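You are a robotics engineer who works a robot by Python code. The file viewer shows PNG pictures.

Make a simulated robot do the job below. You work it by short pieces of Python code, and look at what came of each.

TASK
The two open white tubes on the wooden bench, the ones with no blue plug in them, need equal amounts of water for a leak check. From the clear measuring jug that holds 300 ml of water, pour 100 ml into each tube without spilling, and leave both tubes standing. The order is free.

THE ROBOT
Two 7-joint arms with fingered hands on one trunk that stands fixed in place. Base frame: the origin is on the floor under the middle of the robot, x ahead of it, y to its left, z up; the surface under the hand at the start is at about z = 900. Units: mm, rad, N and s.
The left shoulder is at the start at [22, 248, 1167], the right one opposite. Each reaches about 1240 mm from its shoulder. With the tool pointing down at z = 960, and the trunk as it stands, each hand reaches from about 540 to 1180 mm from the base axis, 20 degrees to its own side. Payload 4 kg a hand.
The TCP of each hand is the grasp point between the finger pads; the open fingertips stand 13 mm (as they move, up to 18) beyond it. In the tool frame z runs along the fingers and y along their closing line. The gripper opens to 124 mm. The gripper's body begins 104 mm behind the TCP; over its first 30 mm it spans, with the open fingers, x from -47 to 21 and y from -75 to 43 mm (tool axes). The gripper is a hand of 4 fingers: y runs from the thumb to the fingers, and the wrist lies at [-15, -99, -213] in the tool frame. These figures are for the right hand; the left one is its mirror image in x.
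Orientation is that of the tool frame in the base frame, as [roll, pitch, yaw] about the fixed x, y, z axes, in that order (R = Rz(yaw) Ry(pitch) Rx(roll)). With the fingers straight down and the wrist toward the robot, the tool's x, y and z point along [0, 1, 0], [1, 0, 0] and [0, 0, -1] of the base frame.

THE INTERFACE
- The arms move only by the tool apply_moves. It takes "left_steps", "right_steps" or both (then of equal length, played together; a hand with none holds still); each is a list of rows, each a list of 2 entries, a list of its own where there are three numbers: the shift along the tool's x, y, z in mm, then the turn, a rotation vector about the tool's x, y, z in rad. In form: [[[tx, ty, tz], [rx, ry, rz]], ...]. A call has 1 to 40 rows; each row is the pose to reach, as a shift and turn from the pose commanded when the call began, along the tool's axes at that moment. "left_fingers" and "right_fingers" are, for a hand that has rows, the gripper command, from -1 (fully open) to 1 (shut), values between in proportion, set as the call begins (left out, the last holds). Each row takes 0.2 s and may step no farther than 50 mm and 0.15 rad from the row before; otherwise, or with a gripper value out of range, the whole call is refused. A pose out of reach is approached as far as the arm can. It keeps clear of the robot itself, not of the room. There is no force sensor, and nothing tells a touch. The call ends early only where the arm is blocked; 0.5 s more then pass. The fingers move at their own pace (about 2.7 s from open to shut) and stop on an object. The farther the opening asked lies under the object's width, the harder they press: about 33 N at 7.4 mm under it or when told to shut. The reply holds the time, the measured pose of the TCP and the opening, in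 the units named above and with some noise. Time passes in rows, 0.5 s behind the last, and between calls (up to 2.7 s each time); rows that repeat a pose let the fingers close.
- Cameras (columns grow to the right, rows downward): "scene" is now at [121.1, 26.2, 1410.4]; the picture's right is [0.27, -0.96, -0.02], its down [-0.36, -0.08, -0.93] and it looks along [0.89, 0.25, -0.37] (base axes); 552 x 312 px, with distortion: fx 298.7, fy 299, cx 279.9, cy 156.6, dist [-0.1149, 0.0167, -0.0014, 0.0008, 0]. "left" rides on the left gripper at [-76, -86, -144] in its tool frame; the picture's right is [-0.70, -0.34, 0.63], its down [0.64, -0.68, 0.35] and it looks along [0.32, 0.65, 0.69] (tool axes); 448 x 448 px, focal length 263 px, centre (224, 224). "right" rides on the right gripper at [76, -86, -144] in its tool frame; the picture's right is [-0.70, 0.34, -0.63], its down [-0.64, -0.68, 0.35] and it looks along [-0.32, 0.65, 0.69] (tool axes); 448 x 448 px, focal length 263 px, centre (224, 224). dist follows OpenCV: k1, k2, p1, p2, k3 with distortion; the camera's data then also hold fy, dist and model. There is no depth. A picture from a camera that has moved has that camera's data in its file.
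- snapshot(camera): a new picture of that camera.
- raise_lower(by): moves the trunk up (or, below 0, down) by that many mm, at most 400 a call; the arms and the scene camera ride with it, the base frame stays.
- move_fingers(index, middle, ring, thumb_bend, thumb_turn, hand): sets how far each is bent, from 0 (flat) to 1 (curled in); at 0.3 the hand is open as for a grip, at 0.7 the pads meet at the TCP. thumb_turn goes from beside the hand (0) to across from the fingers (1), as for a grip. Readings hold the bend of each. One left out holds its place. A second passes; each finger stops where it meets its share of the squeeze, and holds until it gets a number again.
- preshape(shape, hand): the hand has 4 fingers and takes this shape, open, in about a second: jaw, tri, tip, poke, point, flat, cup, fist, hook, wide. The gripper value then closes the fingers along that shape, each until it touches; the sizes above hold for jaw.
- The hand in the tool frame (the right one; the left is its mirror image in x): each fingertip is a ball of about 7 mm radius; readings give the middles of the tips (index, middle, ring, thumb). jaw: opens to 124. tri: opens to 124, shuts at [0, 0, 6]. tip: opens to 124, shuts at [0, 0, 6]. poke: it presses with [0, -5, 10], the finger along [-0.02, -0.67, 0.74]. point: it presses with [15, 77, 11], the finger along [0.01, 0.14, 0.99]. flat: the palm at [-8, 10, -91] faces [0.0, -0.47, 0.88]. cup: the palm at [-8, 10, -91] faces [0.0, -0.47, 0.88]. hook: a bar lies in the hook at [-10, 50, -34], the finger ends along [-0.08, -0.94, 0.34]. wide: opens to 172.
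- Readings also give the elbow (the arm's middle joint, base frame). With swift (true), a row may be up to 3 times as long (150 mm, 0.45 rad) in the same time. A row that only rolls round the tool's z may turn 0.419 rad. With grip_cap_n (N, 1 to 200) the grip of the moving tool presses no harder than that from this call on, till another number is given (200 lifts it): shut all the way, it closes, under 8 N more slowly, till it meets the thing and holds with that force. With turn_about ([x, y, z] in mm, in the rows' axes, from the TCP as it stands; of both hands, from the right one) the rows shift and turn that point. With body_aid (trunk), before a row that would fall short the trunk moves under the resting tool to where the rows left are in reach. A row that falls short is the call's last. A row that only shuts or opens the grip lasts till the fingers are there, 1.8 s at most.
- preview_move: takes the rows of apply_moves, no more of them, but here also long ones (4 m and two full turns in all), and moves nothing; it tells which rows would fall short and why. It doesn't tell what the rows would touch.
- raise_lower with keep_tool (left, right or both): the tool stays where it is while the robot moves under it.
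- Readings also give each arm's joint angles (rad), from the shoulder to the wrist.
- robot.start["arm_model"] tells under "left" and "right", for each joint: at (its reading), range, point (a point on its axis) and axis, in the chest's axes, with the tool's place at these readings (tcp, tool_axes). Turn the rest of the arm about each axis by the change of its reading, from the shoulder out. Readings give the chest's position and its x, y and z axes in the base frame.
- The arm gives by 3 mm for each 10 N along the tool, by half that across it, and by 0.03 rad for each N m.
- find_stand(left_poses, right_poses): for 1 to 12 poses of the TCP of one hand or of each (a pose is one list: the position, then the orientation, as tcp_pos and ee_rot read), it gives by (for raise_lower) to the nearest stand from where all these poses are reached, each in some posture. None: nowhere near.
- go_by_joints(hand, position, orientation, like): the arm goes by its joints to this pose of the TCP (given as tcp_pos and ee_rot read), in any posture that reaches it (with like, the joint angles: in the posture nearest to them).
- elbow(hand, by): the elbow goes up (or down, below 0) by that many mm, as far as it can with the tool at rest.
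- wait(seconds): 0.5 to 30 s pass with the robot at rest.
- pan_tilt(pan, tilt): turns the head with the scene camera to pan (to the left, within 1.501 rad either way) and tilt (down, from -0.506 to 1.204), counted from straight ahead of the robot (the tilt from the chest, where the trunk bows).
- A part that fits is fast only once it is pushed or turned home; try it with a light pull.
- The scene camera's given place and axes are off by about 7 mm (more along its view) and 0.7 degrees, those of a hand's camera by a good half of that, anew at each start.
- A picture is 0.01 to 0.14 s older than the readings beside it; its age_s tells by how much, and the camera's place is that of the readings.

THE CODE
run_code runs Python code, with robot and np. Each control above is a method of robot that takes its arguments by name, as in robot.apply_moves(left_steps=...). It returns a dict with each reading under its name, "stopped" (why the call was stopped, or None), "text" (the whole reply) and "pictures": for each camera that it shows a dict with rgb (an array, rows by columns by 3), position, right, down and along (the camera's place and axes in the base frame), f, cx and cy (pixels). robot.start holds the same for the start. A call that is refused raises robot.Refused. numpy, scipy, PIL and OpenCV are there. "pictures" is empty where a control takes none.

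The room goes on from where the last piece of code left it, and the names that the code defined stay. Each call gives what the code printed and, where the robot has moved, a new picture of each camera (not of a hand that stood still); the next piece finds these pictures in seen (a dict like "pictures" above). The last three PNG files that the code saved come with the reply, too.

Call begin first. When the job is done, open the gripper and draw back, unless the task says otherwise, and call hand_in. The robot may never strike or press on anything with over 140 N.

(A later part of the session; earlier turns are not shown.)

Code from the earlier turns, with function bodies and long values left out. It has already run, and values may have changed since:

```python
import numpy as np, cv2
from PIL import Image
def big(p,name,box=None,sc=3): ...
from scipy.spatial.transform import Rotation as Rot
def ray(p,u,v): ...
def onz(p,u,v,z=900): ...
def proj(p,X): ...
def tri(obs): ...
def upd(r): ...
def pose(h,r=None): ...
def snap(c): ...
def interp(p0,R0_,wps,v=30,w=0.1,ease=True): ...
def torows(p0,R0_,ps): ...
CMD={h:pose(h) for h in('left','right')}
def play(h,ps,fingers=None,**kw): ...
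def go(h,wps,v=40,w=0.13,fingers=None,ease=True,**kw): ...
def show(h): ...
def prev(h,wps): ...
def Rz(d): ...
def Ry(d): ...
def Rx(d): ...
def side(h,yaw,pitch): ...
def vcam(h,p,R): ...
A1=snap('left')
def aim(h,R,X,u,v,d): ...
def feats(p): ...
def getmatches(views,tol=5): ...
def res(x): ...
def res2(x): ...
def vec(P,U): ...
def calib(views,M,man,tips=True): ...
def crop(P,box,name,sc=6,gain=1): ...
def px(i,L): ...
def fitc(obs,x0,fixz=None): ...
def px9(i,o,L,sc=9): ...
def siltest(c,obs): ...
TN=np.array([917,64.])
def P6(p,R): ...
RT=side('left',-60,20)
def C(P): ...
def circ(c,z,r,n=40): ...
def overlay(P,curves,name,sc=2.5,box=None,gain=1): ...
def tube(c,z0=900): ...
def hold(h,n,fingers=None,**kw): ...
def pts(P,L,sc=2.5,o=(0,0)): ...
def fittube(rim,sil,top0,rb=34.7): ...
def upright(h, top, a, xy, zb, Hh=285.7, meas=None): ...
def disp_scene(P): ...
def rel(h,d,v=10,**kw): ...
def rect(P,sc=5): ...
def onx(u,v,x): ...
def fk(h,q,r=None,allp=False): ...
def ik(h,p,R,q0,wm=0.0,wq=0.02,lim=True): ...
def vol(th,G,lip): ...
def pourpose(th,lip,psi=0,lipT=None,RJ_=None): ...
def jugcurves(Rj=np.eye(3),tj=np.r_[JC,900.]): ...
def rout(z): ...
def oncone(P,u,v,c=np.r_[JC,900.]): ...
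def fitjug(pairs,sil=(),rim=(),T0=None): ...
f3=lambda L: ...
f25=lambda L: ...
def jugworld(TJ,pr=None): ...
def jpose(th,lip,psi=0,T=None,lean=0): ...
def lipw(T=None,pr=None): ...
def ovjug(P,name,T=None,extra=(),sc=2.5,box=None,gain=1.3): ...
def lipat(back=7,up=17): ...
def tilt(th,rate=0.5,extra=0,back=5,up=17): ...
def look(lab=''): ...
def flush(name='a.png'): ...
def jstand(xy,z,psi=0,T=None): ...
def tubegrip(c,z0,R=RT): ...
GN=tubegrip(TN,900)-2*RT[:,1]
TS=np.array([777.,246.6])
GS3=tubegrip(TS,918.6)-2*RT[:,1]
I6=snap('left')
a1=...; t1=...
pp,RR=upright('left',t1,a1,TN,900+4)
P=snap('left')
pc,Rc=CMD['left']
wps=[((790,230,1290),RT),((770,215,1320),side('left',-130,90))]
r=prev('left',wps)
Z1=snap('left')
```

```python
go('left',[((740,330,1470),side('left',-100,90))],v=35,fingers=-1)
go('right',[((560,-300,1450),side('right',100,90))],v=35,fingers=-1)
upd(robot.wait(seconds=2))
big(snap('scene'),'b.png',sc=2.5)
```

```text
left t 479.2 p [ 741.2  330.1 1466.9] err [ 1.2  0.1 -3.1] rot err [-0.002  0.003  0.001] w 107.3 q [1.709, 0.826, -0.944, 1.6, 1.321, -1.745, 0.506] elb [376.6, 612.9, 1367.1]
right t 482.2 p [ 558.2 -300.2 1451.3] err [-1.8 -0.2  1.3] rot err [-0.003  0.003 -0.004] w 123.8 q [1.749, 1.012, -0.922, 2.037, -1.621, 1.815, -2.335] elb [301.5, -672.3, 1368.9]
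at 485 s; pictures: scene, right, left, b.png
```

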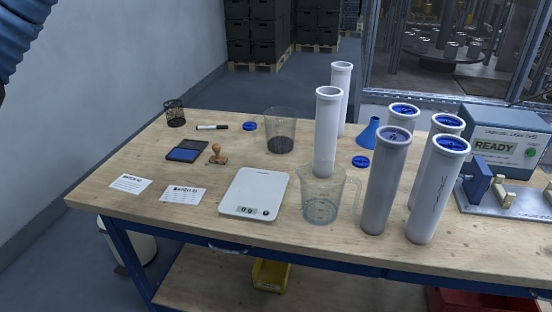

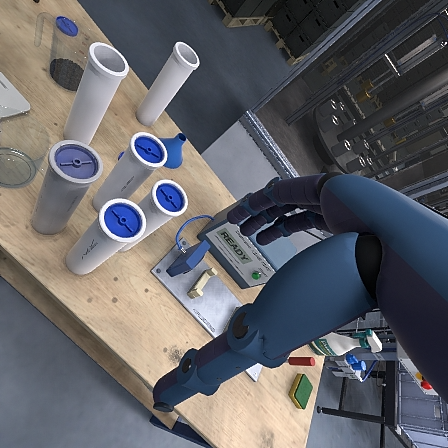

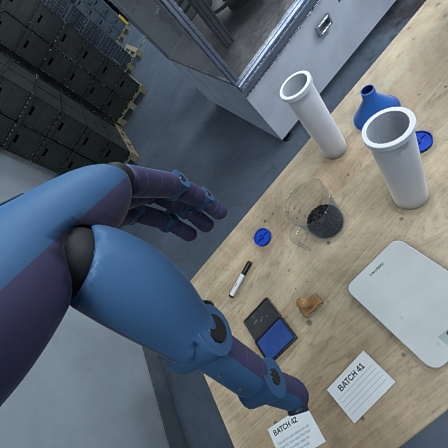

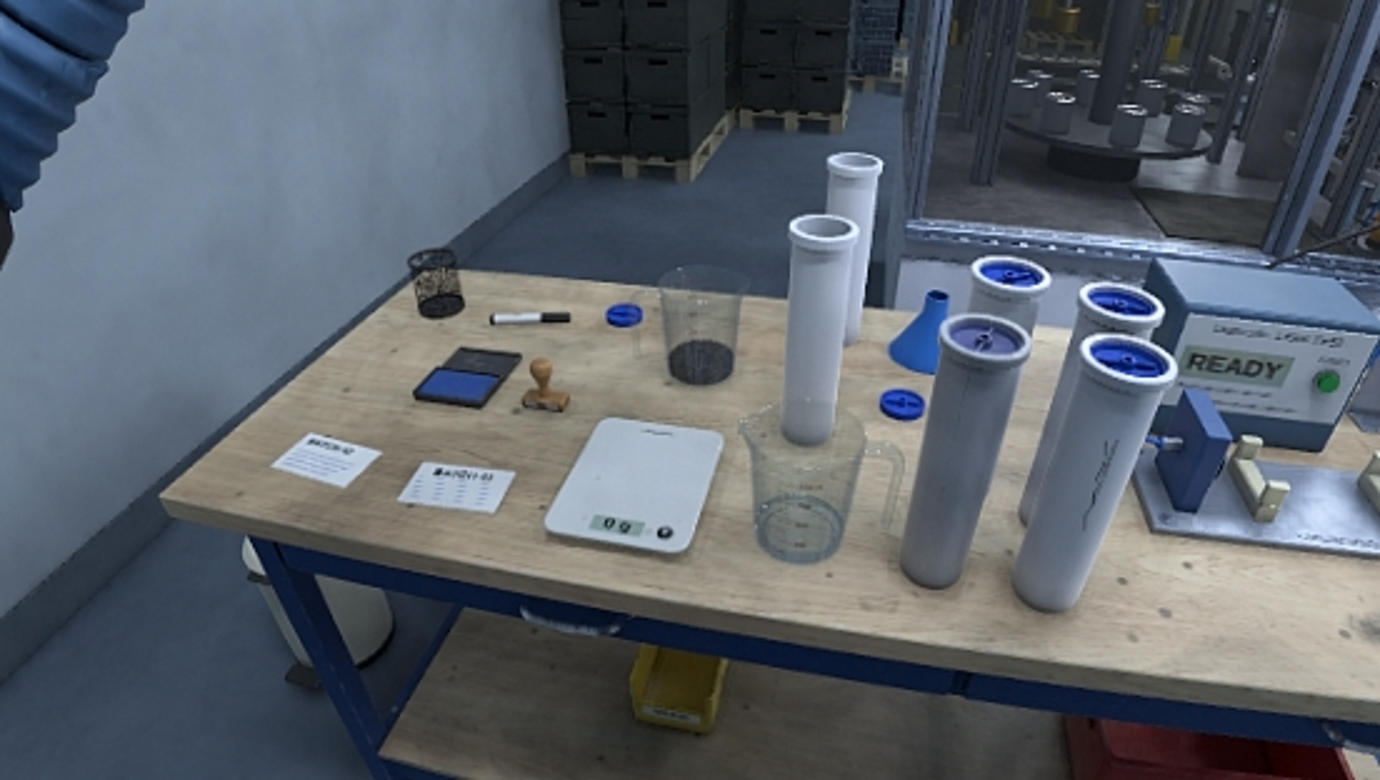

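Request:
hand_in()

```text
Handed in.
```

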